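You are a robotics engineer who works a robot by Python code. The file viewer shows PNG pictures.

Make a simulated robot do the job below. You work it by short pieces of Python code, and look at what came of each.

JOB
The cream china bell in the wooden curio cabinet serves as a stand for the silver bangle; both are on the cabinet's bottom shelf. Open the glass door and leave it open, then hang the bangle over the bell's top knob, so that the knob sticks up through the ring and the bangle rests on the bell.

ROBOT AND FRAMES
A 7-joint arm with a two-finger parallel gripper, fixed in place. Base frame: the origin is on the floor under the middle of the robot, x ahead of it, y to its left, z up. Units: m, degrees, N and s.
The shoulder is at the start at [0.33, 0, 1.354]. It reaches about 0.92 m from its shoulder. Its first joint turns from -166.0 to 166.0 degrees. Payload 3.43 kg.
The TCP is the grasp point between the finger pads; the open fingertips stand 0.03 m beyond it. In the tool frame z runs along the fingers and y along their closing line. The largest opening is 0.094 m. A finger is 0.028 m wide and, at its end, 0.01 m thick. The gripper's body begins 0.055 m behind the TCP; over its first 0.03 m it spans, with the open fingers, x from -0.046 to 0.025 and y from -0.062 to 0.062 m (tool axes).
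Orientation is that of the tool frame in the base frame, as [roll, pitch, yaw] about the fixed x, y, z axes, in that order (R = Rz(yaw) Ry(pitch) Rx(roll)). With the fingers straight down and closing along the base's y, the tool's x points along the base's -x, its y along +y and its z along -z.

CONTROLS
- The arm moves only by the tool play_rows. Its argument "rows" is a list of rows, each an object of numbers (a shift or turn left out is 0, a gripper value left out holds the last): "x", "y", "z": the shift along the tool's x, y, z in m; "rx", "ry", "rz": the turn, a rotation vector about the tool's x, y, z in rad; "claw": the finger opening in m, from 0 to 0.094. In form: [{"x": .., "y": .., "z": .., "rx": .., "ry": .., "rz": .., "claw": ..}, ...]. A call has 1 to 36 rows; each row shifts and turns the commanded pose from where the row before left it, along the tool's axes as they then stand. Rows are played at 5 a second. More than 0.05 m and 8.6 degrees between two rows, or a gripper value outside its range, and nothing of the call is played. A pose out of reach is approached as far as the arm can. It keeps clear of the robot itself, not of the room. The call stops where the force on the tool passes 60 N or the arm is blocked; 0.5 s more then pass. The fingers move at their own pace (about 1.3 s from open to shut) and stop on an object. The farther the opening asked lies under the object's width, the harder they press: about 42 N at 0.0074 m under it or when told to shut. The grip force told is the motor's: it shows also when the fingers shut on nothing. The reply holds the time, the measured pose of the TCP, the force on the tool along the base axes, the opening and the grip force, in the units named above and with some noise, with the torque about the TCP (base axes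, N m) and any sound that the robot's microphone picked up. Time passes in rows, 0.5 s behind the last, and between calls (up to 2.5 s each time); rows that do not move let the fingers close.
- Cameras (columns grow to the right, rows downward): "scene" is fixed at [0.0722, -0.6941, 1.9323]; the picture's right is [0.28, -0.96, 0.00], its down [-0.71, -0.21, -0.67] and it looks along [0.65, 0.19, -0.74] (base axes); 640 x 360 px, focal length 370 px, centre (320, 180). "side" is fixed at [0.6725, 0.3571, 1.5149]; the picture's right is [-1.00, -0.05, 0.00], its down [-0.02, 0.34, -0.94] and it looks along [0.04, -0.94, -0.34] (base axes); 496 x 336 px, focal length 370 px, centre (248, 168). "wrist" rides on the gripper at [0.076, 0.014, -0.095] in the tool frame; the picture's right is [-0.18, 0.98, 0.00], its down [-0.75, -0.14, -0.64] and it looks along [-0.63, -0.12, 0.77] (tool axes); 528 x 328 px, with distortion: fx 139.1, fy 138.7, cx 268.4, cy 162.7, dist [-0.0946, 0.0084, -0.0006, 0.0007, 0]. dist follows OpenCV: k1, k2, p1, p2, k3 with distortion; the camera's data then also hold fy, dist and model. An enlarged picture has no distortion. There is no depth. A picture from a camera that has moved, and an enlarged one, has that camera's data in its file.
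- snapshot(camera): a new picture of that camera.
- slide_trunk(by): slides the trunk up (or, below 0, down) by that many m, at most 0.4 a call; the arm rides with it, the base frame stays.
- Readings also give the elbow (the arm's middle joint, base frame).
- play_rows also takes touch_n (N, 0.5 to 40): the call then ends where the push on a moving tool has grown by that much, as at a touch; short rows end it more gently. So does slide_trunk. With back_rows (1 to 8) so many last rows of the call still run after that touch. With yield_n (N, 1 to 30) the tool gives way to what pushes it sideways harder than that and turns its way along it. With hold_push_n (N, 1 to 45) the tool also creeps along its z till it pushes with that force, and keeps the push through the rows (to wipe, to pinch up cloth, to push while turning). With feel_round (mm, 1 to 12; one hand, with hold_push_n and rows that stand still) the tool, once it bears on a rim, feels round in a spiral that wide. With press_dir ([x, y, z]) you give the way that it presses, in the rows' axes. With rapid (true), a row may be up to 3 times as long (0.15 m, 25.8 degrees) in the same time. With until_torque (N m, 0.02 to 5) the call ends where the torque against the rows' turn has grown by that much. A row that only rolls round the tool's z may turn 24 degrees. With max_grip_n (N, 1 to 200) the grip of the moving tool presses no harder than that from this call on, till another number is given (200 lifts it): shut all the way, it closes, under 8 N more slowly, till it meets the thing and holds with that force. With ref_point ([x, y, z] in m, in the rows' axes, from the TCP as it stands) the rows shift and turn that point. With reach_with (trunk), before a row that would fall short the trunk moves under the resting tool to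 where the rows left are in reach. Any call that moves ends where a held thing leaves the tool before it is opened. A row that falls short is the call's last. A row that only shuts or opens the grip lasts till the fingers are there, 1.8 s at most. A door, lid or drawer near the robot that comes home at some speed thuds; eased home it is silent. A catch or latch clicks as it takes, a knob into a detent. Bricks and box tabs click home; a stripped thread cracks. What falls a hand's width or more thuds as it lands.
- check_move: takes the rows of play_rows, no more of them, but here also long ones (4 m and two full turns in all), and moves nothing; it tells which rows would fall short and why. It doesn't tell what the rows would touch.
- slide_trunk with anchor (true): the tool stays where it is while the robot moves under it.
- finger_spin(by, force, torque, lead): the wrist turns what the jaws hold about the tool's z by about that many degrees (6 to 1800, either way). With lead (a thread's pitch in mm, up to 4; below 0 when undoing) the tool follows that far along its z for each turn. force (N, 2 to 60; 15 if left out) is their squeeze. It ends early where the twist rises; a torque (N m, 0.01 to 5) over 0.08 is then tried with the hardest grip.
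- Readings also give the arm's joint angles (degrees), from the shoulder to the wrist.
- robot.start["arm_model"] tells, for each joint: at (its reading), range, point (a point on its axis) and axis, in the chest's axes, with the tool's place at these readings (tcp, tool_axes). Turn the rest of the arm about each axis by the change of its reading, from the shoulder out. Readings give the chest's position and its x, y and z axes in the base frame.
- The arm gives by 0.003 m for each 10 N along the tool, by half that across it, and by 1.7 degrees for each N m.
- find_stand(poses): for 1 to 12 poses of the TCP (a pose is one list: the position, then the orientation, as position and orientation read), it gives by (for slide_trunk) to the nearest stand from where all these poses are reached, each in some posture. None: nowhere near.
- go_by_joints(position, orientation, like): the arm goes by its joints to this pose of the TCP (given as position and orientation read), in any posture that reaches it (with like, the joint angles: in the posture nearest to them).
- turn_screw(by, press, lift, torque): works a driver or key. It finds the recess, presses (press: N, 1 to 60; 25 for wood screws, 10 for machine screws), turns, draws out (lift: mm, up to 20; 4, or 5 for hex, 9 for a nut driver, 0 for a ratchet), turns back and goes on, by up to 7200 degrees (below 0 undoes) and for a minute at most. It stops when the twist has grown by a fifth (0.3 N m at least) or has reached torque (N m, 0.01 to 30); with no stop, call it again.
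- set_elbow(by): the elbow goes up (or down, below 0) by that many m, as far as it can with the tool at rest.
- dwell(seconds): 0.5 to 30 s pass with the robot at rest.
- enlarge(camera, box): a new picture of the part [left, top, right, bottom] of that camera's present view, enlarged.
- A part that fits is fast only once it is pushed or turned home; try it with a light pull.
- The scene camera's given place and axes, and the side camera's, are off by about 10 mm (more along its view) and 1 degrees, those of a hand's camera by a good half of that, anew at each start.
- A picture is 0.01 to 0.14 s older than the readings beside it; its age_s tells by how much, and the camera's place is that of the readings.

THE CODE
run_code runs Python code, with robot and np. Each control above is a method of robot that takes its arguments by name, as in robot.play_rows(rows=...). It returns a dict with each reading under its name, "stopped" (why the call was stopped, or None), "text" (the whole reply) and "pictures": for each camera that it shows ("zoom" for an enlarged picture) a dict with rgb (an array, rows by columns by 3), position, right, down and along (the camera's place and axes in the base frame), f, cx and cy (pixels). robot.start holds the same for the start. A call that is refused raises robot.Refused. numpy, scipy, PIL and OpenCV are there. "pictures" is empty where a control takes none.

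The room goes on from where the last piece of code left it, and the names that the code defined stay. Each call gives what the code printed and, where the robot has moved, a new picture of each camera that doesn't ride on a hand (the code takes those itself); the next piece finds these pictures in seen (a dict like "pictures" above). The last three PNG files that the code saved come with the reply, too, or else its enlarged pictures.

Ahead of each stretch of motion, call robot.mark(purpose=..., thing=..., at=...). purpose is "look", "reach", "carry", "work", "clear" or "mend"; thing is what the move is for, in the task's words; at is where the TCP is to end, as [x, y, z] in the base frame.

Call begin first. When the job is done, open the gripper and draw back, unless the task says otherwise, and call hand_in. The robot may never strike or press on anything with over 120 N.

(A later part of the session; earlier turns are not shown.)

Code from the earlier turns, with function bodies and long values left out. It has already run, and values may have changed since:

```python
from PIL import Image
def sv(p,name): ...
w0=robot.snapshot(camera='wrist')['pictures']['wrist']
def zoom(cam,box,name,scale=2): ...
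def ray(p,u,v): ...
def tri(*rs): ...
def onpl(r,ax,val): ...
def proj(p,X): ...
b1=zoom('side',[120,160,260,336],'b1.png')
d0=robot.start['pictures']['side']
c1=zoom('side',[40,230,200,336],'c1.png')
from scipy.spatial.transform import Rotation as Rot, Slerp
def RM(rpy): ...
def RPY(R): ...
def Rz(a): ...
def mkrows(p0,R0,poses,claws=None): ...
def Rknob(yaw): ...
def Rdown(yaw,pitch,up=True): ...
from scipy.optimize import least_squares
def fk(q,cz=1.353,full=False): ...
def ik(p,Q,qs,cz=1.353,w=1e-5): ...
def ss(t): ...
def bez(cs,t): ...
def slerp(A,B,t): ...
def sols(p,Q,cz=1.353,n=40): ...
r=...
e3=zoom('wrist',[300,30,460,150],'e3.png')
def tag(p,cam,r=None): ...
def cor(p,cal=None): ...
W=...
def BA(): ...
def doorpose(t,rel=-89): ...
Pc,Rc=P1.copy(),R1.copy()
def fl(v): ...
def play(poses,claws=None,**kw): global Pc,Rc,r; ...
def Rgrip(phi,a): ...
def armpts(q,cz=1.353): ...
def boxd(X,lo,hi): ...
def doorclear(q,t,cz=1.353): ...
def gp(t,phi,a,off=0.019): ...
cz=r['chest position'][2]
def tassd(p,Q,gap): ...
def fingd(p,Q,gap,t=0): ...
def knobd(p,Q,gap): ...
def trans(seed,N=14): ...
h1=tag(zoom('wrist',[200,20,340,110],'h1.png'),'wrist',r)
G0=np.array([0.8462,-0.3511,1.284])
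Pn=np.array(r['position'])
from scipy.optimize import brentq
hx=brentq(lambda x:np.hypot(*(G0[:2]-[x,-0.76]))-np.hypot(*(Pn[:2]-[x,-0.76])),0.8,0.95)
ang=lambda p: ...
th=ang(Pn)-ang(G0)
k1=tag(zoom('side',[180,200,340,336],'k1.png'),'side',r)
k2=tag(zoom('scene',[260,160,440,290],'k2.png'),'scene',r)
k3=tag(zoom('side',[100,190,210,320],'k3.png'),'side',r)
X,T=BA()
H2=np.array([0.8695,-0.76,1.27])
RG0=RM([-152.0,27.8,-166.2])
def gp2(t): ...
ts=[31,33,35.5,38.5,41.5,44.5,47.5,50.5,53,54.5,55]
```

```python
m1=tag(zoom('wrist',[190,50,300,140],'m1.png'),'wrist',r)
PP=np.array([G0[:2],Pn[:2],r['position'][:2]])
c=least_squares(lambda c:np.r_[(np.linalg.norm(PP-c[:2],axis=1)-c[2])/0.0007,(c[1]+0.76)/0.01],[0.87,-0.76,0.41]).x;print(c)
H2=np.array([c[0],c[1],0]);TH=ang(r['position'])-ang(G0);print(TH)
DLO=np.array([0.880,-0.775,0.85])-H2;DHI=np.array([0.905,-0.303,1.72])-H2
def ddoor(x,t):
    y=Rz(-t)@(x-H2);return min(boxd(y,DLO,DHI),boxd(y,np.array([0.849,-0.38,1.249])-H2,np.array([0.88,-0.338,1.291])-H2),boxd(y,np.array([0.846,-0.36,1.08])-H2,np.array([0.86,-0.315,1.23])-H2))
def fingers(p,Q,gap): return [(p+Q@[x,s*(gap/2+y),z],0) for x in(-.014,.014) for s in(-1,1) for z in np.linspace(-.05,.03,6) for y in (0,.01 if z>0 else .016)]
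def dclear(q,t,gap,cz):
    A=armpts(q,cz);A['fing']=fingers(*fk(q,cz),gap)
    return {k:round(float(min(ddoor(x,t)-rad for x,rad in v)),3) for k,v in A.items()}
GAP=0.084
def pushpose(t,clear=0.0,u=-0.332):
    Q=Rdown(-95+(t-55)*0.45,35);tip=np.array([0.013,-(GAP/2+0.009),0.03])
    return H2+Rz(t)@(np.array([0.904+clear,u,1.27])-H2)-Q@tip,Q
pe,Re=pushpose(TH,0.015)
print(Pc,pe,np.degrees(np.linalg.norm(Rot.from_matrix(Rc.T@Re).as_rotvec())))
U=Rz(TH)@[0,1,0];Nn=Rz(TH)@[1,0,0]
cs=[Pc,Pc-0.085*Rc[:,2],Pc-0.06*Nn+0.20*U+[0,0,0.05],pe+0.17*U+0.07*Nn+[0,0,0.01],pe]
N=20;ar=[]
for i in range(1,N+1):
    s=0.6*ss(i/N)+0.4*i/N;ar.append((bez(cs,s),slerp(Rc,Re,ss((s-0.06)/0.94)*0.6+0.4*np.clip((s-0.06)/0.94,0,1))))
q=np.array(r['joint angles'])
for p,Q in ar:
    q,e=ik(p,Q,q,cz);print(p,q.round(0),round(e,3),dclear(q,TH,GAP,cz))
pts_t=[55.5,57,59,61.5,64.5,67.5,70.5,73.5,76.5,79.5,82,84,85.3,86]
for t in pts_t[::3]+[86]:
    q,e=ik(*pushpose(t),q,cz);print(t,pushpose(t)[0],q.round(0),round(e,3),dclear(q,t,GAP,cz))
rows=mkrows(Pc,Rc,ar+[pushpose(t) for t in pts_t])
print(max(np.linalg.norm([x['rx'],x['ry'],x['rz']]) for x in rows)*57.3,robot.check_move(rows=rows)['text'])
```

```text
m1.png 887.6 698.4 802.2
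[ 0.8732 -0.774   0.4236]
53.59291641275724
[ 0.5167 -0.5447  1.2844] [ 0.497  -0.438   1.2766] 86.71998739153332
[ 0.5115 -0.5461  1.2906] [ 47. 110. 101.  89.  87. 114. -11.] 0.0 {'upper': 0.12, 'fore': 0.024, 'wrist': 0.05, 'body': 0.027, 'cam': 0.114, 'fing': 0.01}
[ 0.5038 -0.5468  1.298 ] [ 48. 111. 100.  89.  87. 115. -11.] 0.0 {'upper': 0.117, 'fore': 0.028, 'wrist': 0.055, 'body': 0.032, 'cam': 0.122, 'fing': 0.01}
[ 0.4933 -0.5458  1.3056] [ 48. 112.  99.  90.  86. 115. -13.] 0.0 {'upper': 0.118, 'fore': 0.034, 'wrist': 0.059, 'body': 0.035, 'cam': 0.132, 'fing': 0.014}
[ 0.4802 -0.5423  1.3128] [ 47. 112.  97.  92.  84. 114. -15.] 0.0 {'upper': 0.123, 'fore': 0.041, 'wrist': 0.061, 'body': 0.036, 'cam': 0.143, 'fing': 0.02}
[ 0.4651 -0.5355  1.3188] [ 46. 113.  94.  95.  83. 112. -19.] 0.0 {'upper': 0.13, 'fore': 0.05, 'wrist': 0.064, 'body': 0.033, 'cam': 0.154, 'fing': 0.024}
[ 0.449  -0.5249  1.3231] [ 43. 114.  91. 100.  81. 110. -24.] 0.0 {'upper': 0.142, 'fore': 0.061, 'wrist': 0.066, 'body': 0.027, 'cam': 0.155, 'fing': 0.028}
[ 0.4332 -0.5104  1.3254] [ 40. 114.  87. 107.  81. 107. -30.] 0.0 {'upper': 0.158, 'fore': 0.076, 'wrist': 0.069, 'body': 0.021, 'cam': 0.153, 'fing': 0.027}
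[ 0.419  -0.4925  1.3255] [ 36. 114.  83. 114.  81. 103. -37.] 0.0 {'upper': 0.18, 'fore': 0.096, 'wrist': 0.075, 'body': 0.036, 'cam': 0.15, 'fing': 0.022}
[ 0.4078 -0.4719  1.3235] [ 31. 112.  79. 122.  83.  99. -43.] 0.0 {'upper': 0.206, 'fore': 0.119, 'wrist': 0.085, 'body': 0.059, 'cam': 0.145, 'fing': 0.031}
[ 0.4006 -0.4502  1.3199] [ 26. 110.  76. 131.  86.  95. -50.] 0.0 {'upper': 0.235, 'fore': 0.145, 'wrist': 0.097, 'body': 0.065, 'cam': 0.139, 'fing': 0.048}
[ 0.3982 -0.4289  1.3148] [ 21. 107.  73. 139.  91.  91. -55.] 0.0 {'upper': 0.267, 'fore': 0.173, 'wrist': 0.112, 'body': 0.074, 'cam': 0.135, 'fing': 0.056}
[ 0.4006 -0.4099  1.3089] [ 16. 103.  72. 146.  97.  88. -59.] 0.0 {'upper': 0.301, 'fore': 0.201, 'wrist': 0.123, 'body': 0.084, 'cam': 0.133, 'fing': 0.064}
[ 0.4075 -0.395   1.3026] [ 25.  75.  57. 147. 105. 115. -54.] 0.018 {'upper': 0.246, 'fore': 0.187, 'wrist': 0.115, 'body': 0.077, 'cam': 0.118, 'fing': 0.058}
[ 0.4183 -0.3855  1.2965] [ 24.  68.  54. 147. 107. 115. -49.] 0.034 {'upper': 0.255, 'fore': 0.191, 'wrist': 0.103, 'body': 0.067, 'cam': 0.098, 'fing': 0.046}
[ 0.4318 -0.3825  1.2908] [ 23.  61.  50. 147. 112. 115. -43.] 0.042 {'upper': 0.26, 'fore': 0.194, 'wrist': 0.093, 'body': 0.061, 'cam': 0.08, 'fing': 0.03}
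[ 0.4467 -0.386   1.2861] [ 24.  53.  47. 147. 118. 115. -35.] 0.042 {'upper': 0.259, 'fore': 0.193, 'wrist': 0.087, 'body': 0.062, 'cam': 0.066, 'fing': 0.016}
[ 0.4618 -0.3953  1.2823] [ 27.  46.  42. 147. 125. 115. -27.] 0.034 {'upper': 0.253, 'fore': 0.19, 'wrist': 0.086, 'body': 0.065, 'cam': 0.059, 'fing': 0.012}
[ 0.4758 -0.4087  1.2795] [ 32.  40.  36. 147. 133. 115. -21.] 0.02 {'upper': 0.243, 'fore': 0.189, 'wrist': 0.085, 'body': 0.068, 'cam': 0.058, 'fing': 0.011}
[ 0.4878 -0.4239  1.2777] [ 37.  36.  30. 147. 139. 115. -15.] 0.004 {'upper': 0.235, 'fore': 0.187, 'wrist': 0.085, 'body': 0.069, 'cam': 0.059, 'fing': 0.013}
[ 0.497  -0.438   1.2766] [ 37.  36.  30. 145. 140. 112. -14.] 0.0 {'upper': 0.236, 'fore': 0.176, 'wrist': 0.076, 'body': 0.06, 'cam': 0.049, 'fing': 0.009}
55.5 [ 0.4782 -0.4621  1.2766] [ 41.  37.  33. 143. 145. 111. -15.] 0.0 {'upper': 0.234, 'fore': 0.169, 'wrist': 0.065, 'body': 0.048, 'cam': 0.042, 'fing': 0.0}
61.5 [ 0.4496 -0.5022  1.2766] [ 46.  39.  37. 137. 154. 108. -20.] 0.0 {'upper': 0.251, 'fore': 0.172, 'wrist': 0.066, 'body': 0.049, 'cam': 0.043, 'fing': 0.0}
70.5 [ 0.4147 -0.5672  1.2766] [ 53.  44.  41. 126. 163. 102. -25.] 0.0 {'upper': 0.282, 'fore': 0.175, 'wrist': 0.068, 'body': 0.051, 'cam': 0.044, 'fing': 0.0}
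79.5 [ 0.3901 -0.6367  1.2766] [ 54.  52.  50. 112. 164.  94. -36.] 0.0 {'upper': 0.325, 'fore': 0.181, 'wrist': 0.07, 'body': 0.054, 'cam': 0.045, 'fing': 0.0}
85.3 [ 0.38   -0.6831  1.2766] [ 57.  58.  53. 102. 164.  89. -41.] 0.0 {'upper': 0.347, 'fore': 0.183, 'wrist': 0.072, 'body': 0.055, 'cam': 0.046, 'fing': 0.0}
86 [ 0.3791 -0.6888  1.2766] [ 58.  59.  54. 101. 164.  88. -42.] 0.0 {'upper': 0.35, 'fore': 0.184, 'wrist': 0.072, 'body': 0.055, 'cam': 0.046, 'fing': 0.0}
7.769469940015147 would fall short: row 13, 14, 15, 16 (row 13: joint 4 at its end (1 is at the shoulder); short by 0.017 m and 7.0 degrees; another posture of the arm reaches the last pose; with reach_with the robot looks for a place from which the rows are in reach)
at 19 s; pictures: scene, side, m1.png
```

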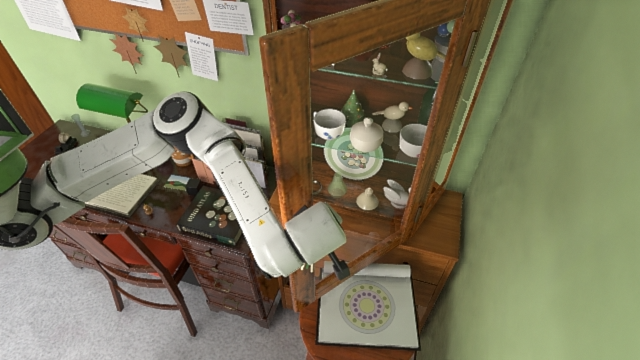

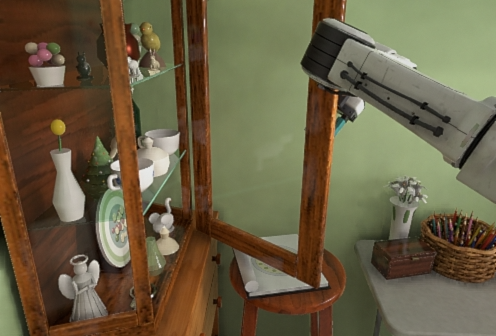

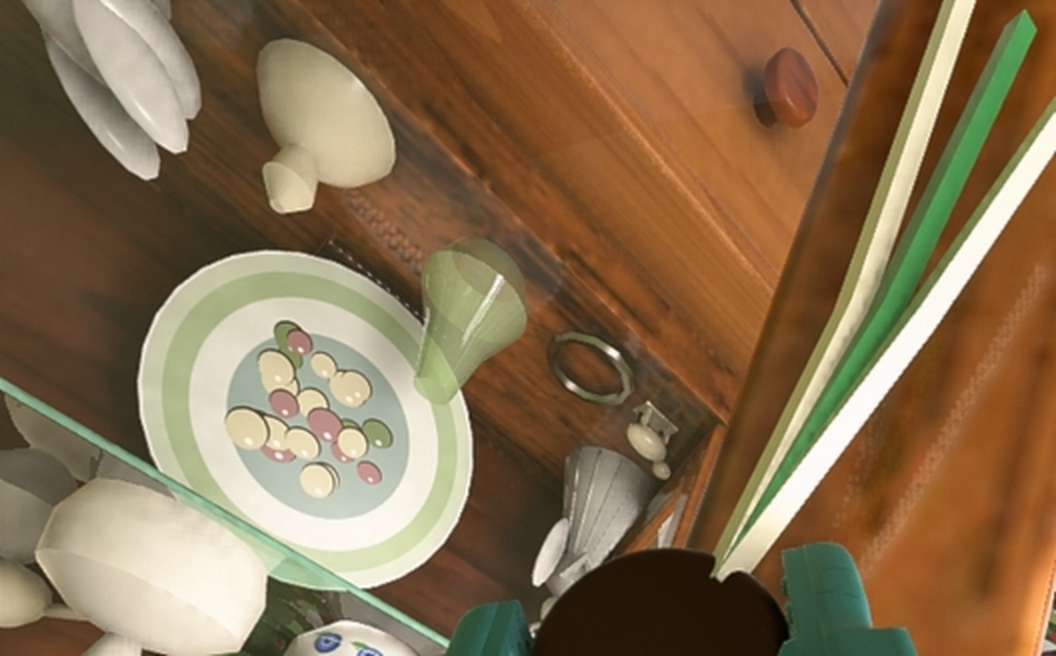

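```python
GAP=0.066
def pushpose(t,par,clear=0.0,u=-0.330):
    yaw,pitch,roll,z=par
    Q=Rdown(yaw+(t-TH)*0.6,pitch)@Rz(roll);n=Rz(t)@[1,0,0]
    tips=np.array([[x,s*(GAP/2+y),0.03] for x in(-.013,.013) for s in(-1,1) for y in (0.001,0.009)])
    n0=Rz(TH)@[1,0,0];Q0=Rdown(yaw,pitch)@Rz(roll);tip=tips[np.argmin(tips@Q0.T@n0)]
    return H2+Rz(t)@(np.array([0.904+clear,u,z])-H2)-Q@tip,Q
res=[]
qc=np.array(r['joint angles'])
for yaw in (-140,-120,-100,-80):
  for pitch in (45,55,65):
    for roll in (-90,-60,-30,0,30,60,90):
        par=(yaw,pitch,roll,1.25);pe,Re=pushpose(TH,par)
        q,e=ik(pe,Re,qc,cz);d=dclear(q,TH,GAP,cz);d.pop('fing')
        q2,e2=ik(*pushpose(86,par),q,cz);d2=dclear(q2,86,GAP,cz);d2.pop('fing')
        a=np.degrees(np.linalg.norm(Rot.from_matrix(Rc.T@Re).as_rotvec()));b=np.degrees(np.linalg.norm(Rot.from_matrix(Rdown(-15,35).T@pushpose(86,par)[1]).as_rotvec()))
        if e<1e-3 and e2<1e-3 and min(min(d.values()),min(d2.values()))>0.018: res.append((round(a+b),round(a),par,q.round(0),q2.round(0),min(d.values()),min(d2.values())))
for x in sorted(res,key=lambda x:x[0])[:22]:print(*x)
```

```text
128 81 (-80, 45, 0, 1.25) [  1.  69.  73. 138. 129.  87. -47.] [ 43.  79.  78. 100. 143.  93. -74.] 0.022 0.024
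137 85 (-100, 55, -30, 1.25) [  1.  74.  69. 129. 105.  84. -55.] [ 40.  82.  76.  98. 124.  84. -83.] 0.023 0.022
138 102 (-80, 45, -30, 1.25) [  4.  60.  70. 141. 133.  95. -74.] [  46.   73.   74.  101.  149.   97. -101.] 0.026 0.032
144 78 (-100, 45, 0, 1.25) [ -1.  71.  71. 130. 111.  75. -22.] [ 37.  78.  76. 100. 135.  78. -53.] 0.024 0.022
145 93 (-100, 45, -30, 1.25) [ -1.  64.  69. 133. 114.  81. -51.] [ 38.  73.  73. 103. 140.  82. -82.] 0.035 0.041
150 55 (-100, 65, 30, 1.25) [  6.  86.  72. 132.  96.  86.  -7.] [ 48.  92.  81.  89. 108.  85. -26.] 0.02 0.019
153 93 (-120, 55, -60, 1.25) [ -0.  77.  70. 124.  90.  79. -61.] [ 36.  83.  76.  97. 113.  75. -91.] 0.029 0.028
154 55 (-80, 55, 60, 1.25) [  3.  86.  81. 141. 117.  83.  -3.] [ 48.  91.  87.  95. 123.  89. -22.] 0.019 0.024
156 86 (-120, 45, -30, 1.25) [ -1.  71.  68. 121.  92.  73. -25.] [ 34.  76.  73.  99. 123.  69. -59.] 0.039 0.026
156 106 (-100, 55, -60, 1.25) [  3.  71.  66. 129. 106.  88. -84.] [  41.   80.   73.   97.  126.   86. -111.] 0.026 0.023
157 62 (-80, 45, 60, 1.25) [ -0.  81.  88. 145. 134.  78.  -5.] [ 47.  87.  89. 100. 138.  88. -26.] 0.029 0.035
164 101 (-120, 45, -60, 1.25) [ -3.  69.  68. 126.  94.  74. -57.] [ 34.  73.  73. 103. 126.  71. -91.] 0.042 0.042
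165 113 (-100, 45, -60, 1.25) [  2.  60.  64. 133. 115.  86. -79.] [  40.   70.   69.  102.  142.   85. -109.] 0.04 0.038
165 120 (-80, 55, -60, 1.25) [   9.   64.   64.  136.  122.  104. -105.] [  48.   77.   70.   96.  136.  100. -129.] 0.029 0.027
170 100 (-140, 55, -90, 1.25) [ -0.  87.  74. 115.  71.  74. -65.] [ 34.  91.  82.  92.  92.  64. -96.] 0.028 0.023
172 126 (-80, 45, -60, 1.25) [  9.  53.  63. 140. 136. 102. -98.] [  49.   69.   68.  100.  154.  100. -126.] 0.039 0.04
178 114 (-120, 55, -90, 1.25) [ -0.  78.  70. 123.  90.  79. -91.] [  36.   83.   76.   97.  113.   74. -121.] 0.029 0.027
181 71 (-120, 55, 30, 1.25) [ -0.  77.  69. 130.  92.  79.  22.] [ 39.  84.  76.  99. 114.  76.  -6.] 0.032 0.03
183 107 (-140, 45, -90, 1.25) [ -3.  81.  74. 116.  70.  69. -61.] [ 30.  84.  79.  98. 100.  57. -97.] 0.041 0.035
185 68 (-100, 55, 60, 1.25) [ -2.  82.  77. 136. 105.  76.  26.] [ 41.  88.  83. 100. 121.  80.  -1.] 0.025 0.028
187 79 (-120, 45, 30, 1.25) [ -4.  71.  71. 133.  96.  72.  25.] [ 36.  76.  75. 105. 127.  71.  -7.] 0.046 0.043
188 74 (-100, 45, 60, 1.25) [ -7.  77.  82. 140. 116.  67.  26.] [ 38.  82.  84. 106. 136.  77.  -5.] 0.038 0.041
at 19 s; pictures: none, as the robot has not moved
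```

```python
par=(-107,45,-20,1.25)
pe,Re=pushpose(TH,par,0.018)
U=Rz(TH)@[0,1,0];Nn=Rz(TH)@[1,0,0]
cs=[Pc,Pc-0.075*Rc[:,2]-0.01*Nn,Pc-0.06*Nn+0.19*U+[0,0,0.02],pe+0.15*U+0.07*Nn+[0,0,0.0],pe]
N=19;ar=[]
for i in range(1,N+1):
    s=0.5*ss(i/N)+0.5*i/N;k=np.clip((s-0.08)/0.92,0,1);ar.append((bez(cs,s),slerp(Rc,Re,ss(k)*0.4+0.6*k)))
q=qc.copy()
for p,Q in ar:
    q,e=ik(p,Q,q,cz);print(p,q.round(0),round(e,3),dclear(q,TH,GAP,cz))
pts_t=[52.5,53.8,55.2,57,59.2,61.7,64.5,67.5,70.5,73.5,76.5,79.3,81.6,83.4,84.5,85]
for t in pts_t[::3]:
    q,e=ik(*pushpose(t,par),q,cz);print(t,pushpose(t,par)[0],q.round(0),round(e,3),dclear(q,t,GAP,cz))
rows=mkrows(Pc,Rc,ar+[pushpose(t,par) for t in pts_t])
print(max(np.linalg.norm([x['rx'],x['ry'],x['rz']]) for x in rows)*57.3,robot.check_move(rows=rows)['text'])
```

```text
[ 0.5102 -0.547   1.291 ] [ 47. 110. 101.  89.  87. 114. -11.] 0.0 {'upper': 0.119, 'fore': 0.024, 'wrist': 0.052, 'body': 0.028, 'cam': 0.116, 'fing': 0.005}
[ 0.5012 -0.5482  1.2978] [ 48. 111. 101.  89.  87. 115. -11.] 0.0 {'upper': 0.115, 'fore': 0.029, 'wrist': 0.058, 'body': 0.035, 'cam': 0.125, 'fing': 0.003}
[ 0.4898 -0.5472  1.3039] [ 48. 111.  99.  89.  85. 115. -13.] 0.0 {'upper': 0.116, 'fore': 0.034, 'wrist': 0.062, 'body': 0.037, 'cam': 0.134, 'fing': 0.008}
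[ 0.4768 -0.5432  1.3086] [ 47. 112.  97.  91.  83. 114. -16.] 0.0 {'upper': 0.121, 'fore': 0.04, 'wrist': 0.063, 'body': 0.036, 'cam': 0.144, 'fing': 0.011}
[ 0.4633 -0.5355  1.3113] [ 45. 112.  94.  95.  82. 112. -21.] 0.0 {'upper': 0.13, 'fore': 0.046, 'wrist': 0.063, 'body': 0.031, 'cam': 0.151, 'fing': 0.011}
[ 0.4508 -0.5238  1.3117] [ 42. 112.  91. 100.  80. 109. -26.] 0.0 {'upper': 0.145, 'fore': 0.055, 'wrist': 0.06, 'body': 0.021, 'cam': 0.15, 'fing': 0.015}
[ 0.441  -0.5083  1.3098] [ 38. 112.  87. 106.  79. 105. -32.] 0.0 {'upper': 0.165, 'fore': 0.067, 'wrist': 0.055, 'body': 0.008, 'cam': 0.14, 'fing': 0.019}
[ 0.4353 -0.4897  1.3058] [ 33. 111.  84. 113.  79. 101. -37.] 0.0 {'upper': 0.193, 'fore': 0.083, 'wrist': 0.05, 'body': 0.022, 'cam': 0.126, 'fing': 0.011}
[ 0.4348 -0.4691  1.3   ] [ 27. 109.  80. 121.  81.  96. -42.] 0.0 {'upper': 0.227, 'fore': 0.101, 'wrist': 0.048, 'body': 0.029, 'cam': 0.106, 'fing': 0.021}
[ 0.4401 -0.448   1.293 ] [ 21. 106.  77. 128.  83.  91. -47.] 0.0 {'upper': 0.267, 'fore': 0.121, 'wrist': 0.051, 'body': 0.019, 'cam': 0.083, 'fing': 0.02}
[ 0.451  -0.4282  1.2854] [ 14. 102.  75. 134.  87.  87. -49.] 0.0 {'upper': 0.31, 'fore': 0.141, 'wrist': 0.055, 'body': 0.024, 'cam': 0.06, 'fing': 0.024}
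[ 0.4668 -0.4114  1.2777] [  7.  98.  74. 139.  91.  83. -50.] 0.0 {'upper': 0.347, 'fore': 0.155, 'wrist': 0.063, 'body': 0.047, 'cam': 0.044, 'fing': 0.028}
[ 0.4862 -0.3994  1.2706] [  1.  93.  74. 142.  94.  80. -48.] 0.0 {'upper': 0.375, 'fore': 0.168, 'wrist': 0.074, 'body': 0.068, 'cam': 0.033, 'fing': 0.041}
[ 0.5075 -0.3933  1.2644] [ -4.  88.  74. 142.  97.  77. -46.] 0.0 {'upper': 0.395, 'fore': 0.178, 'wrist': 0.086, 'body': 0.081, 'cam': 0.031, 'fing': 0.052}
[ 0.5289 -0.3937  1.2595] [ -8.  84.  75. 141.  99.  74. -42.] 0.0 {'upper': 0.406, 'fore': 0.183, 'wrist': 0.095, 'body': 0.086, 'cam': 0.039, 'fing': 0.053}
[ 0.5488 -0.4004  1.256 ] [-10.  81.  75. 139. 100.  71. -39.] 0.0 {'upper': 0.411, 'fore': 0.182, 'wrist': 0.1, 'body': 0.084, 'cam': 0.05, 'fing': 0.041}
[ 0.5661 -0.4122  1.2538] [-10.  79.  76. 136. 100.  69. -36.] 0.0 {'upper': 0.411, 'fore': 0.177, 'wrist': 0.101, 'body': 0.075, 'cam': 0.058, 'fing': 0.03}
[ 0.5799 -0.4273  1.2527] [ -9.  78.  75. 132. 101.  67. -34.] 0.0 {'upper': 0.409, 'fore': 0.168, 'wrist': 0.099, 'body': 0.065, 'cam': 0.06, 'fing': 0.023}
[ 0.59   -0.4432  1.2524] [ -8.  77.  75. 129. 101.  65. -33.] 0.0 {'upper': 0.405, 'fore': 0.157, 'wrist': 0.095, 'body': 0.057, 'cam': 0.057, 'fing': 0.016}
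52.5 [ 0.5852 -0.4518  1.2524] [ -6.  77.  75. 128. 101.  65. -33.] 0.0 {'upper': 0.394, 'fore': 0.14, 'wrist': 0.077, 'body': 0.039, 'cam': 0.04, 'fing': 0.0}
57 [ 0.5617 -0.4768  1.2524] [ -1.  77.  77. 128. 108.  66. -41.] 0.0 {'upper': 0.407, 'fore': 0.147, 'wrist': 0.077, 'body': 0.039, 'cam': 0.039, 'fing': 0.0}
64.5 [ 0.5274 -0.5221  1.2524] [  8.  78.  78. 126. 117.  68. -52.] 0.0 {'upper': 0.427, 'fore': 0.157, 'wrist': 0.077, 'body': 0.041, 'cam': 0.037, 'fing': 0.0}
73.5 [ 0.4946 -0.5816  1.2524] [ 19.  79.  79. 119. 124.  70. -62.] 0.0 {'upper': 0.435, 'fore': 0.165, 'wrist': 0.076, 'body': 0.042, 'cam': 0.035, 'fing': 0.0}
81.6 [ 0.4736 -0.6388  1.2524] [ 29.  80.  80. 109. 128.  71. -67.] 0.0 {'upper': 0.423, 'fore': 0.17, 'wrist': 0.076, 'body': 0.044, 'cam': 0.033, 'fing': 0.0}
85 [ 0.4673 -0.6636  1.2524] [ 33.  81.  80. 104. 130.  70. -69.] 0.0 {'upper': 0.418, 'fore': 0.171, 'wrist': 0.075, 'body': 0.044, 'cam': 0.032, 'fing': 0.0}
7.25853074764966 every row is in reach
at 19 s; pictures: scene, side
```

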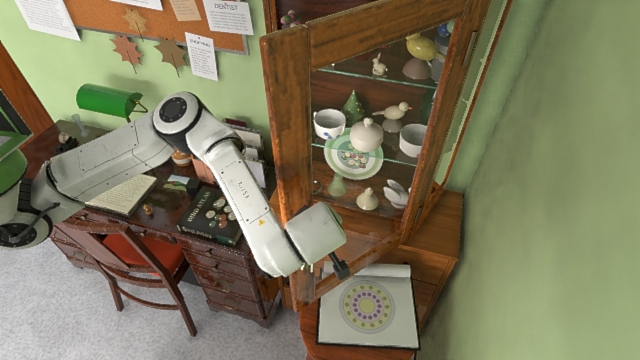

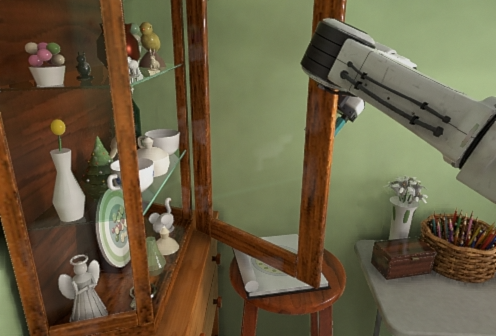

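```python
robot.mark(purpose='clear',thing='glass door knob',at=fl(Pc))
play([(Pc,Rc)],[GAP])
f1=tag(zoom('wrist',[180,90,390,220],'f1.png'),'wrist',r)
cs=[Pc,Pc-0.085*Rc[:,2]-0.012*Nn,Pc-0.095*Nn+0.20*U+[0,0,0.02],pe+0.16*U+0.07*Nn+[0,0,0.0],pe]
N=19;ar=[]
for i in range(1,N+1):
    s=0.5*ss(i/N)+0.5*i/N;k=np.clip((s-0.1)/0.9,0,1);ar.append((bez(cs,s),slerp(Rc,Re,ss(k)*0.4+0.6*k)))
q=np.array(r['joint angles'])
for p,Q in ar:
    q,e=ik(p,Q,q,cz);print(q.round(0),round(e,3),dclear(q,TH,GAP,cz))
print(robot.check_move(rows=mkrows(Pc,Rc,ar+[pushpose(t,par) for t in pts_t]))['text'])
```

```text
t: 20.5
position: [0.5169, -0.5448, 1.284]
orientation: [-152.9, 28.3, -112.3]
wrist_force: [0.2, -0.6, -0.6]
mean force: [-0.25, 0.25, 0.29]
wrist_torque: [-0.02, -0.01, 0.0]
finger_gap: 0.0663
finger_force: 0.1
joint angles: [46.1, 109.9, 101.3, 89.7, 87.9, 113.4, -10.6]
elbow: [0.5481, -0.2788, 1.4735]
joints allow a turn about the tool's z of: [180.0, -160.0]
trunk travel left (down, up): [-0.549, 0.061]
chest position: [0.3286, -0.0002, 1.3523]
chest axes: [[1.0, 0.0, -0.0001], [0.0, 1.0, 0.0001], [0.0001, -0.0001, 1.0]]
f1.png 629.6 435.0 368.4
[ 47. 110. 101.  89.  87. 114. -11.] 0.0 {'upper': 0.118, 'fore': 0.025, 'wrist': 0.053, 'body': 0.029, 'cam': 0.117, 'fing': 0.004}
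[ 49. 111. 101.  88.  86. 115. -11.] 0.0 {'upper': 0.114, 'fore': 0.03, 'wrist': 0.06, 'body': 0.037, 'cam': 0.128, 'fing': 0.005}
[ 50. 112. 101.  88.  84. 115. -12.] 0.0 {'upper': 0.112, 'fore': 0.037, 'wrist': 0.068, 'body': 0.044, 'cam': 0.14, 'fing': 0.011}
[ 49. 113.  99.  90.  82. 114. -16.] 0.0 {'upper': 0.115, 'fore': 0.043, 'wrist': 0.072, 'body': 0.045, 'cam': 0.151, 'fing': 0.015}
[ 48. 113.  96.  93.  81. 112. -20.] 0.0 {'upper': 0.122, 'fore': 0.05, 'wrist': 0.074, 'body': 0.043, 'cam': 0.162, 'fing': 0.018}
[ 45. 114.  93.  98.  79. 109. -25.] 0.0 {'upper': 0.134, 'fore': 0.058, 'wrist': 0.074, 'body': 0.035, 'cam': 0.164, 'fing': 0.022}
[ 41. 114.  89. 104.  78. 105. -31.] 0.0 {'upper': 0.151, 'fore': 0.068, 'wrist': 0.071, 'body': 0.024, 'cam': 0.157, 'fing': 0.033}
[ 36. 113.  86. 111.  78. 100. -37.] 0.0 {'upper': 0.177, 'fore': 0.082, 'wrist': 0.066, 'body': 0.028, 'cam': 0.144, 'fing': 0.026}
[ 30. 111.  82. 119.  79.  95. -43.] 0.0 {'upper': 0.21, 'fore': 0.1, 'wrist': 0.061, 'body': 0.042, 'cam': 0.124, 'fing': 0.029}
[ 24. 109.  79. 126.  82.  91. -47.] 0.0 {'upper': 0.25, 'fore': 0.12, 'wrist': 0.059, 'body': 0.029, 'cam': 0.1, 'fing': 0.031}
[ 16. 105.  76. 133.  86.  86. -50.] 0.0 {'upper': 0.295, 'fore': 0.14, 'wrist': 0.061, 'body': 0.029, 'cam': 0.075, 'fing': 0.031}
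[  9. 100.  75. 139.  90.  82. -51.] 0.0 {'upper': 0.337, 'fore': 0.155, 'wrist': 0.064, 'body': 0.04, 'cam': 0.053, 'fing': 0.029}
[  2.  95.  75. 142.  94.  79. -50.] 0.0 {'upper': 0.369, 'fore': 0.168, 'wrist': 0.073, 'body': 0.063, 'cam': 0.04, 'fing': 0.036}
[ -4.  90.  75. 143.  97.  75. -47.] 0.0 {'upper': 0.392, 'fore': 0.178, 'wrist': 0.083, 'body': 0.079, 'cam': 0.032, 'fing': 0.047}
[ -8.  86.  76. 142.  99.  72. -44.] 0.0 {'upper': 0.405, 'fore': 0.183, 'wrist': 0.093, 'body': 0.086, 'cam': 0.037, 'fing': 0.056}
[-10.  83.  76. 140. 100.  69. -40.] 0.0 {'upper': 0.411, 'fore': 0.183, 'wrist': 0.098, 'body': 0.084, 'cam': 0.048, 'fing': 0.042}
[-11.  81.  77. 136. 100.  67. -37.] 0.0 {'upper': 0.413, 'fore': 0.178, 'wrist': 0.1, 'body': 0.076, 'cam': 0.057, 'fing': 0.03}
[-10.  79.  77. 133. 100.  65. -35.] 0.0 {'upper': 0.41, 'fore': 0.168, 'wrist': 0.099, 'body': 0.065, 'cam': 0.06, 'fing': 0.023}
[ -8.  79.  76. 129. 100.  64. -33.] 0.0 {'upper': 0.406, 'fore': 0.158, 'wrist': 0.095, 'body': 0.057, 'cam': 0.057, 'fing': 0.016}
every row is in reach
at 21 s; pictures: scene, side, f1.png
```

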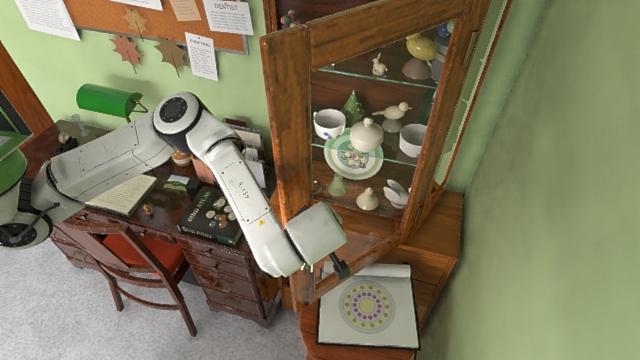

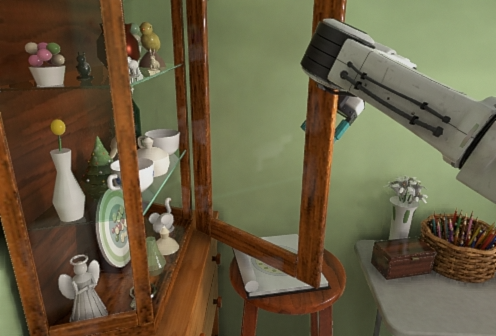

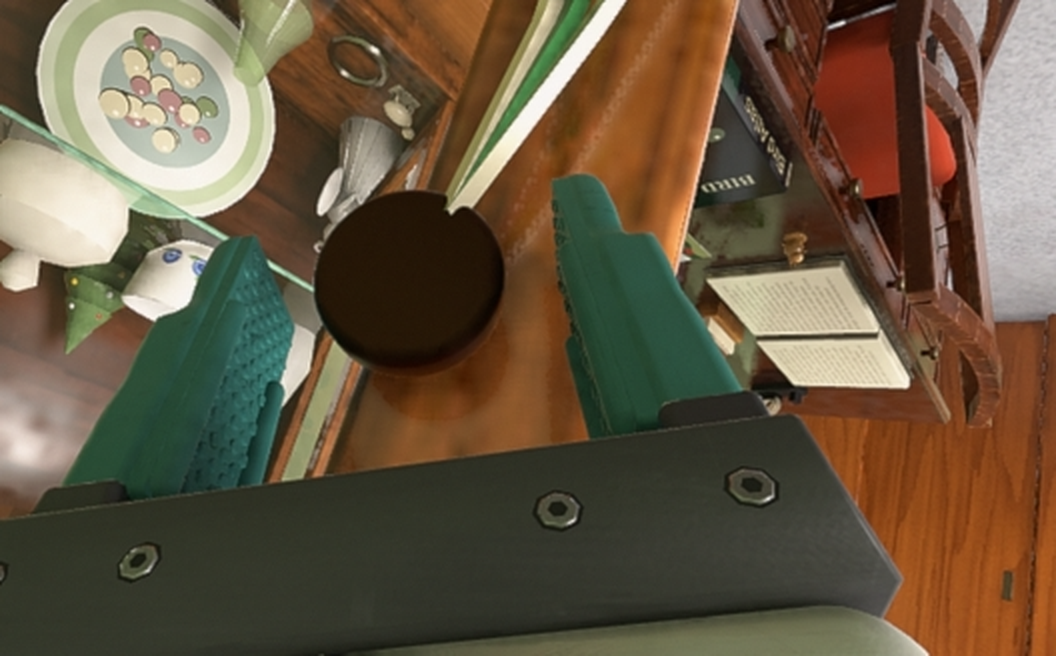

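```python
robot.mark(purpose='reach',thing='glass door',at=fl(pe))
play(ar)
f1=tag(zoom('wrist',[150,70,420,230],'f1.png'),'wrist',r)
print([proj(cor(f1),H2+Rz(TH)@(np.array([0.904,u,1.25])-H2)) for u in (-0.305,-0.33,-0.37)])
print(robot.check_move(rows=mkrows(Pc,Rc,[pushpose(t,par) for t in pts_t]))['text'])
```

```text
t: 24.8
position: [0.5918, -0.443, 1.2522]
orientation: [161.7, -41.8, -81.0]
wrist_force: [-0.8, 0.1, -0.3]
wrist_torque: [0.0, 0.0, -0.03]
finger_gap: 0.0663
finger_force: 0.0
joint angles: [-8.9, 81.5, 78.5, 128.7, 99.0, 60.4, -32.4]
elbow: [0.6973, 0.0206, 1.3046]
joints allow a turn about the tool's z of: [200.0, -140.0]
trunk travel left (down, up): [-0.549, 0.061]
chest position: [0.3286, 0.0001, 1.3517]
chest axes: [[1.0, 0.0002, -0.0002], [-0.0002, 1.0, 0.0], [0.0002, 0.0, 1.0]]
f1.png 460.2 448.4 382.2
[array([665.2082, 211.5648]), array([591.2953, 173.944 ]), array([469.3334, 111.8669])]
every row is in reach
at 25 s; pictures: scene, side, f1.png
```

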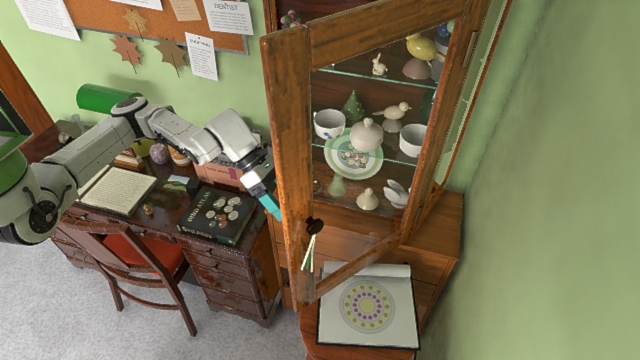

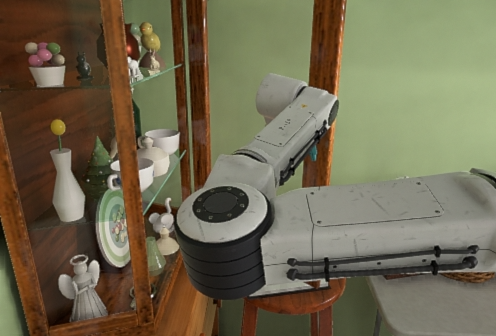

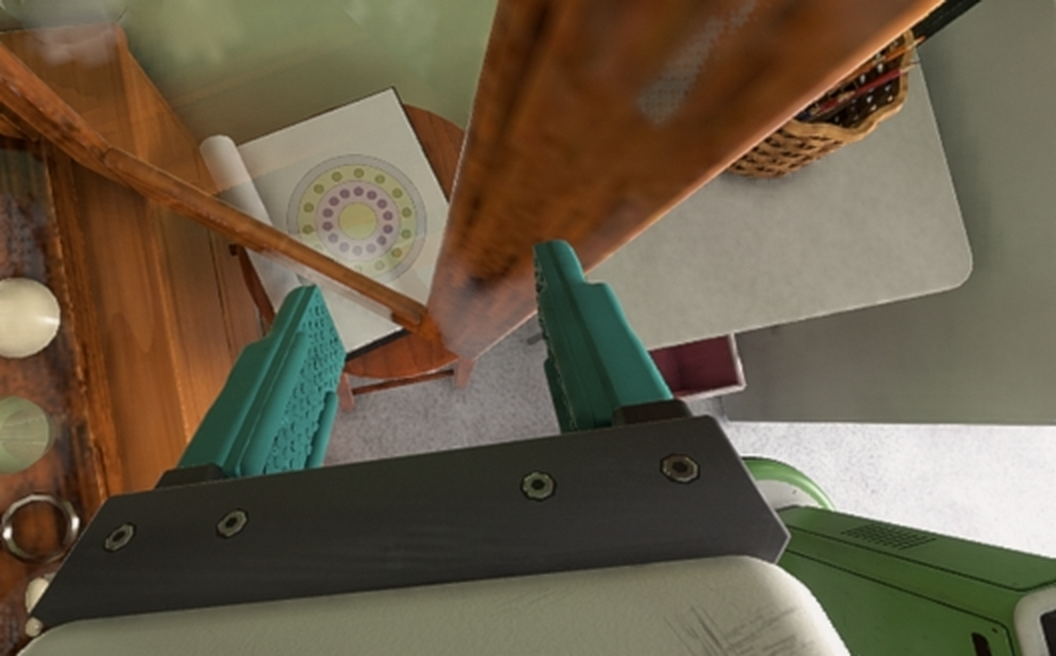

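```python
n1=tag(zoom('wrist',[105,120,205,250],'n1.png'),'wrist',r)
robot.mark(purpose='work',thing='glass door',at=fl(pushpose(85,par)[0]))
play([pushpose(t,par) for t in pts_t])
n2=tag(zoom('scene',[275,155,405,225],'n2.png'),'scene',r)
n3=tag(zoom('side',[115,200,195,315],'n3.png'),'side',r)
```

```text
n1.png 567.4 1078.6 208.0
t: 28.4
position: [0.4696, -0.6617, 1.2532]
orientation: [161.2, -41.8, -61.7]
wrist_force: [0.0, -0.4, 0.0]
wrist_torque: [0.02, -0.01, -0.02]
finger_gap: 0.0663
finger_force: 0.1
joint angles: [31.4, 84.0, 83.1, 103.8, 127.8, 67.2, -70.4]
elbow: [0.6252, -0.2231, 1.319]
joints allow a turn about the tool's z of: [180.0, -140.0]
trunk travel left (down, up): [-0.549, 0.061]
chest position: [0.3298, 0.0001, 1.353]
chest axes: [[1.0, 0.0, -0.0002], [0.0, 1.0, 0.0001], [0.0002, -0.0001, 1.0]]
n2.png 3638.0 443.0 261.6
n3.png 2159.0 1039.4 -187.0
at 28 s; pictures: scene, side, n1.png, n2.png, n3.png
```

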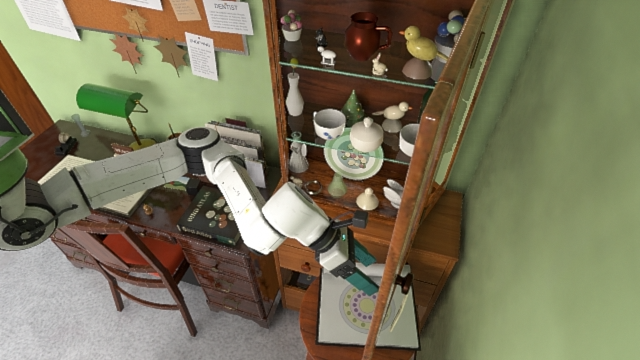

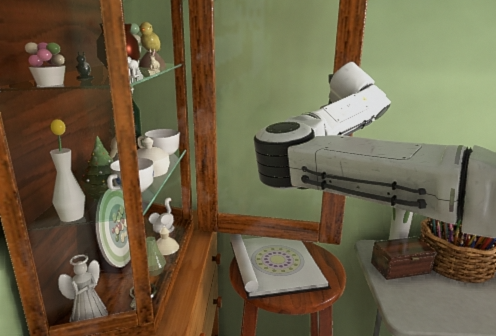

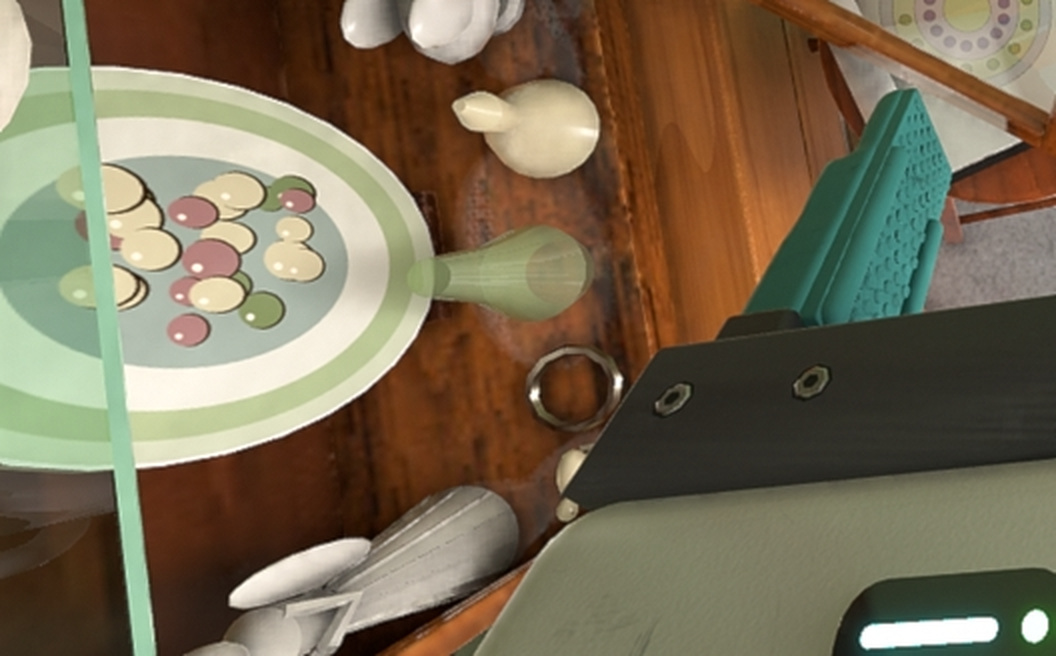

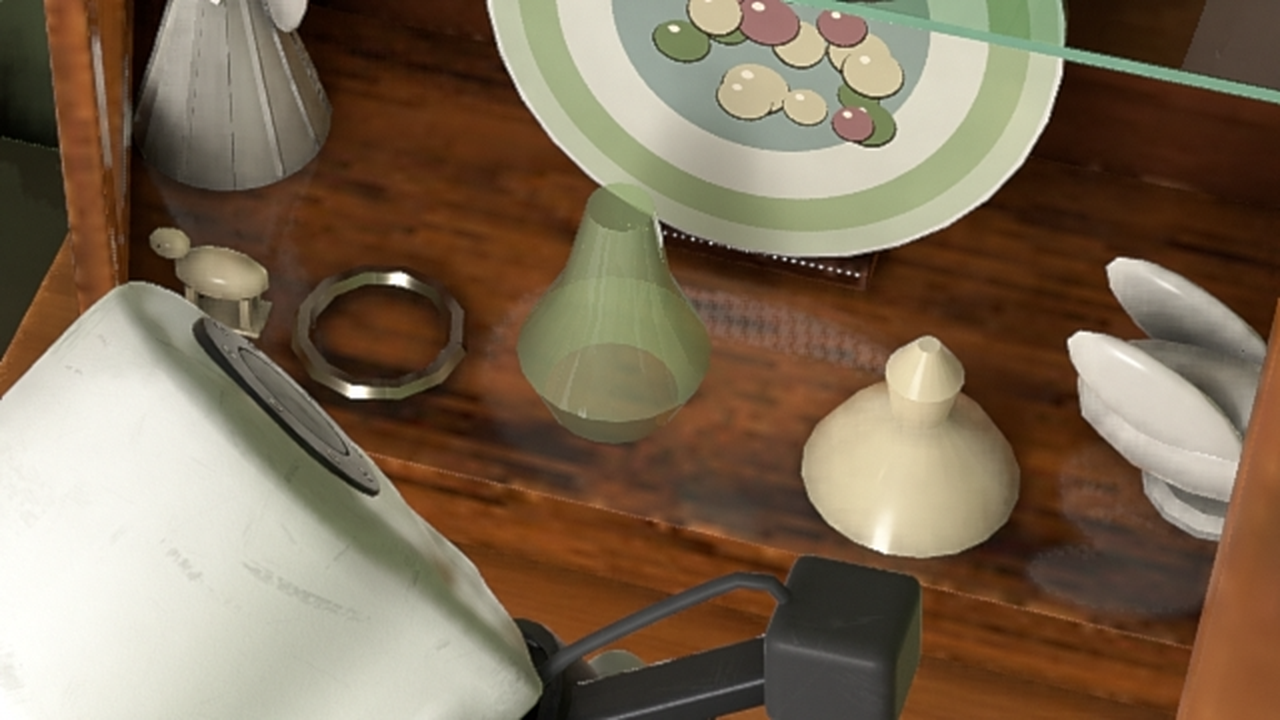

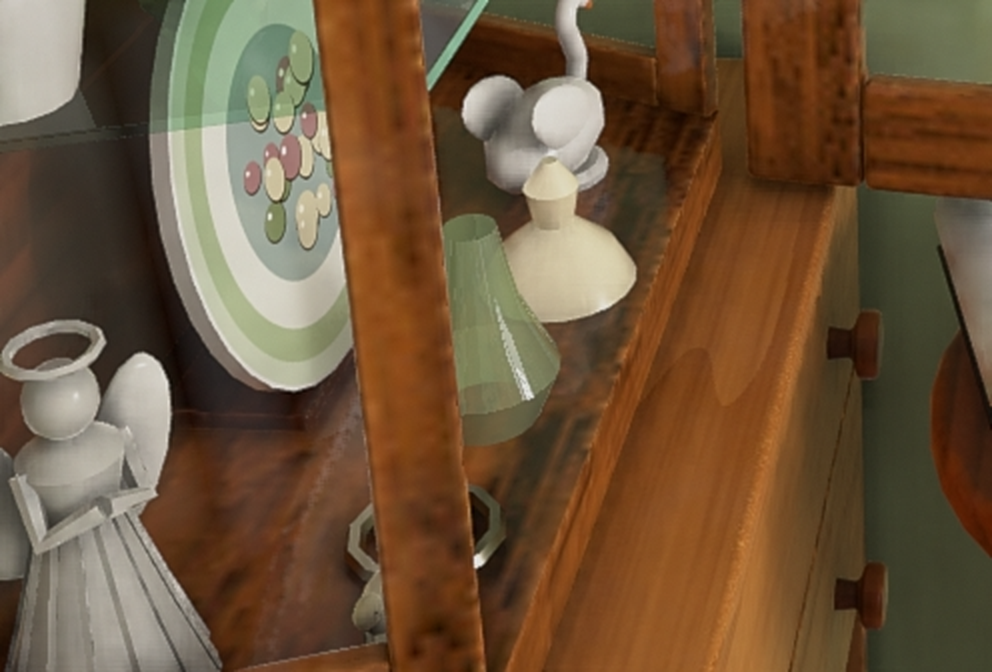

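```python
W['bell top']+=[(n1,457,106),(m1,281,209),(n2,928,344),(n3,551,158)]
W['vase top']+=[(n1,428,277),(m1,437,387),(n2,622,207),(n3,470,227)]
W['ring']=[(n2,380,334),(n3,428,532),(n1,575,390),(m1,591,367)]
W['sheep head']=[(n2,170,243),(n1,568,510),(m1,661,470)]
W['sheep body']=[(n2,222,272),(m1,647,440),(c1,577,478)];W['sheep body'].pop()
W['vase base']=[(n2,613,392),(n1,560,273),(m1,487,262)]
W['bell base']=[(n2,911,468),(n1,541,129),(m1,327,114),(n3,563,273)]
W['pink']=[(n2,853,124),(n1,297,201),(m1,299,342)]
W['green']=[(n2,682,41),(n1,263,311),(m1,377,434),(n3,276,222),(h1,506,483)]
X,T=BA()
for k in ('bell top','vase top','ring','sheep head','sheep body','vase base','bell base','pink','green','chest FR','knob'):print(k,X[k])
C2=cor(n2);zs=X['ring'][2]
for nm,uv,z in [('ringL',(291,335),zs),('ringR',(468,335),zs),('ring inL',(311,335),zs),('ring inR',(449,335),zs),('ring near',(375,402),zs),('ring far',(385,267),zs),('sheep base FR',(261,338),zs-.003),('sheep base BR',(272,303),zs),('shelf edge',(400,462),zs-.004),('shelf edge',(1190,645),zs-.004),('post',(128,280),1.0)]:
    print(nm,onpl(ray(C2,*uv),2,z))
print('sheep tail',onpl(ray(C2,269,280),0,X['sheep body'][0]))
print('post',onpl(ray(C2,118,280),0,0.91),onpl(ray(C2,128,280),0,0.935))
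print('glass shelf',onpl(ray(C2,1000,32),0,0.925),onpl(ray(cor(n1),105,330),0,0.925))
C3=cor(n3)
for nm,uv in [('bell rim R',(637,272)),('bell shoulder R',(617,240)),('neck R',(573,220)),('knob R',(578,187)),('knob L',(522,190))]:print(nm,onpl(ray(C3,*uv),1,X['bell top'][1]))
for nm,uv in [('vase belly',(560,362)),('vase mid',(518,290)),('vase top',(497,226))]:print(nm,onpl(ray(C3,*uv),1,X['vase top'][1]))
```

```text
rms 0.6024356750710648 2.919000000567691
{'scene': array([ 0.0035,  0.0057,  0.0173,  0.0156, -0.0148, -0.0094]), 'side': array([ 0.0058,  0.003 ,  0.0019, -0.0089,  0.0092, -0.0041]), 'wrist': array([ 0.0038,  0.0044, -0.0039, -0.0052, -0.0013,  0.0129])}
bell top [ 0.9504 -0.5992  0.9613]
vase top [ 0.9557 -0.4853  0.9899]
ring [ 0.9557 -0.394   0.8945]
sheep head [ 0.9477 -0.3147  0.9275]
sheep body [ 0.9529 -0.3326  0.9116]
vase base [ 0.9607 -0.4852  0.8841]
bell base [ 0.9497 -0.5999  0.8933]
pink [ 1.0389 -0.5516  0.9718]
green [ 1.0446 -0.4844  0.9901]
chest FR [ 0.8304 -0.9355  0.8455]
knob [ 0.8503 -0.3586  1.2706]
ringL [ 0.9445 -0.3622  0.8945]
ringR [ 0.9641 -0.4263  0.8945]
ring inL [ 0.9467 -0.3694  0.8945]
ring inR [ 0.962  -0.4194  0.8945]
ring near [ 0.9218 -0.403   0.8945]
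ring far [ 0.9885 -0.3854  0.8945]
sheep base FR [ 0.9422 -0.3508  0.8915]
sheep base BR [ 0.9579 -0.3499  0.8945]
shelf edge [ 0.8999 -0.4197  0.8905]
shelf edge [ 0.9012 -0.711   0.8905]
post [ 0.8629 -0.3347  1.    ]
sheep tail [ 0.9529 -0.3512  0.9129]
post [ 0.91   -0.309   0.9436] [ 0.935  -0.3015  0.9156]
glass shelf [ 0.925  -0.6118  1.1368] [ 0.925  -0.4664  1.1371]
bell rim R [ 0.9099 -0.5992  0.8955]
bell shoulder R [ 0.9192 -0.5992  0.9143]
neck R [ 0.9413 -0.5992  0.9255]
knob R [ 0.9374 -0.5992  0.945 ]
knob L [ 0.9664 -0.5992  0.9423]
vase belly [ 0.9199 -0.4853  0.9191]
vase mid [ 0.9367 -0.4853  0.9575]
vase top [ 0.9437 -0.4853  0.9911]
at 28 s; pictures: none, as the robot has not moved
```

```python
def T3(*o): return tri(*[ray(cor(p),u,v) for p,u,v in o])
print('ear near tip',T3((n2,1078,340),(n3,562,100),(n1,430,40),(h1,188,262),(m1,180,145)))
print('ear far tip',T3((n2,1115,265),(n3,485,100),(h1,213,347),(m1,150,172),(n1,358,35)))
print('ele base',T3((n2,1205,495),(n3,570,165)))
print('ele base front',onpl(ray(cor(n2),1200,537),2,0.889),onpl(ray(cor(n2),1143,490),2,0.89))
# glass shelf edge from two lines
def plane(p,a,b):
    o,d1=ray(cor(p),*a);_,d2=ray(cor(p),*b);return o,np.cross(d1,d2)
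o,nn=plane(n2,(850,2),(1275,96))
for p,uv in ((n1,(105,330)),(n3,(460,38)),(h1,(300,503)),(m1,(200,512))):
    a,d=ray(cor(p),*uv);print('shelf edge',a+d*((o-a)@nn)/(d@nn))
RING=np.array([0.955,-0.394,0.892]);ZS=0.888
PSI,PIT=-33,34
CORN=np.array([-0.0135,0,0.03])
def ringpose(c,psi,pit,zc):
    Q=Rdown(psi,pit);g=np.array([c[0],c[1],zc])+0.0305*Q[:,1];return g-Q@CORN,Q
for czz in (1.02,1.06,1.10):
    print(czz)
    q=np.array([3,80,85,80,145,60,-70.])
    for c,psi,zc in ((RING,PSI,ZS),([0.95,-0.6],-35,0.98),([0.947,-0.604],-35,0.925)):
        q,e=ik(*ringpose(c,psi,PIT,zc),q,czz);print(ringpose(c,psi,PIT,zc)[0],q.round(0),round(e,4),fk(q,czz,True)[2][3])
```

```text
ear near tip (array([ 0.9614, -0.6476,  0.9641]), [np.float64(0.003626171559140121), np.float64(0.006048543845666316), np.float64(0.0026873762021277304), np.float64(0.007708459173059214), np.float64(0.0008020785187653549)])
ear far tip (array([ 1.0033, -0.6559,  0.9624]), [np.float64(0.0018689327525060696), np.float64(0.0031922357073000487), np.float64(0.004738438390581154), np.float64(0.0002464862840572852), np.float64(0.002353575997505105)])
ele base (array([ 0.9697, -0.7054,  0.8947]), [np.float64(0.0018913583407673207), np.float64(0.0018913583407672281)])
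ele base front [ 0.952  -0.7065  0.889 ] [ 0.9671 -0.6831  0.89  ]
shelf edge [ 0.9355 -0.4677  1.1293]
shelf edge [ 0.8963 -0.3204  1.1691]
shelf edge [ 0.7277 -0.3097  1.3255]
shelf edge [ 0.9027 -0.57    1.1572]
1.02
[ 0.9239 -0.4101  0.916 ] [ -7.  82.  88.  97. 148.  65. -67.] 0.0 [0.6993 0.0077 0.9677]
[ 0.9183 -0.615   1.008 ] [ 30.  94.  86.  49. 133.  57. -55.] 0.0 [ 0.6327 -0.2168  1.0478]
[ 0.9153 -0.619   0.953 ] [ 29.  89.  88.  51. 137.  55. -60.] 0.0 [ 0.6365 -0.2132  1.0168]
1.06
[ 0.9239 -0.4101  0.916 ] [ -7.  78.  90.  96. 152.  63. -68.] 0.0 [0.6949 0.0086 0.9828]
[ 0.9183 -0.615   1.008 ] [ 29.  90.  87.  51. 136.  55. -58.] 0.0 [ 0.638  -0.211   1.0648]
[ 0.9153 -0.619   0.953 ] [ 29.  86.  89.  51. 141.  52. -62.] 0.0 [ 0.637  -0.211   1.0343]
1.1
[ 0.9239 -0.4101  0.916 ] [ -7.  74.  93.  94. 157.  60. -69.] 0.0 [0.6888 0.0083 0.9982]
[ 0.9183 -0.615   1.008 ] [ 28.  87.  89.  52. 140.  53. -61.] 0.0 [ 0.6396 -0.2079  1.082 ]
[ 0.9153 -0.619   0.953 ] [ 29.  83.  91.  50. 144.  50. -65.] 0.0 [ 0.6341 -0.2112  1.0522]
at 28 s; pictures: none, as the robot has not moved
```

```python
o1=tag(zoom('scene',[0,130,280,350],'o1.png'),'scene',r)
o2=tag(zoom('wrist',[330,100,528,328],'o2.png'),'wrist',r)
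Image.fromarray(w0['rgb'].astype(np.uint8)).crop((264,40,484,200)).resize((1100,800),Image.LANCZOS).save('o3.png')
tag(w0,'wrist',robot.start);
```

```text
o1.png 1209.2 1047.2 163.6
o2.png 295.4 276.4 177.4
at 28 s; pictures: o1.png, o2.png, o3.png
```

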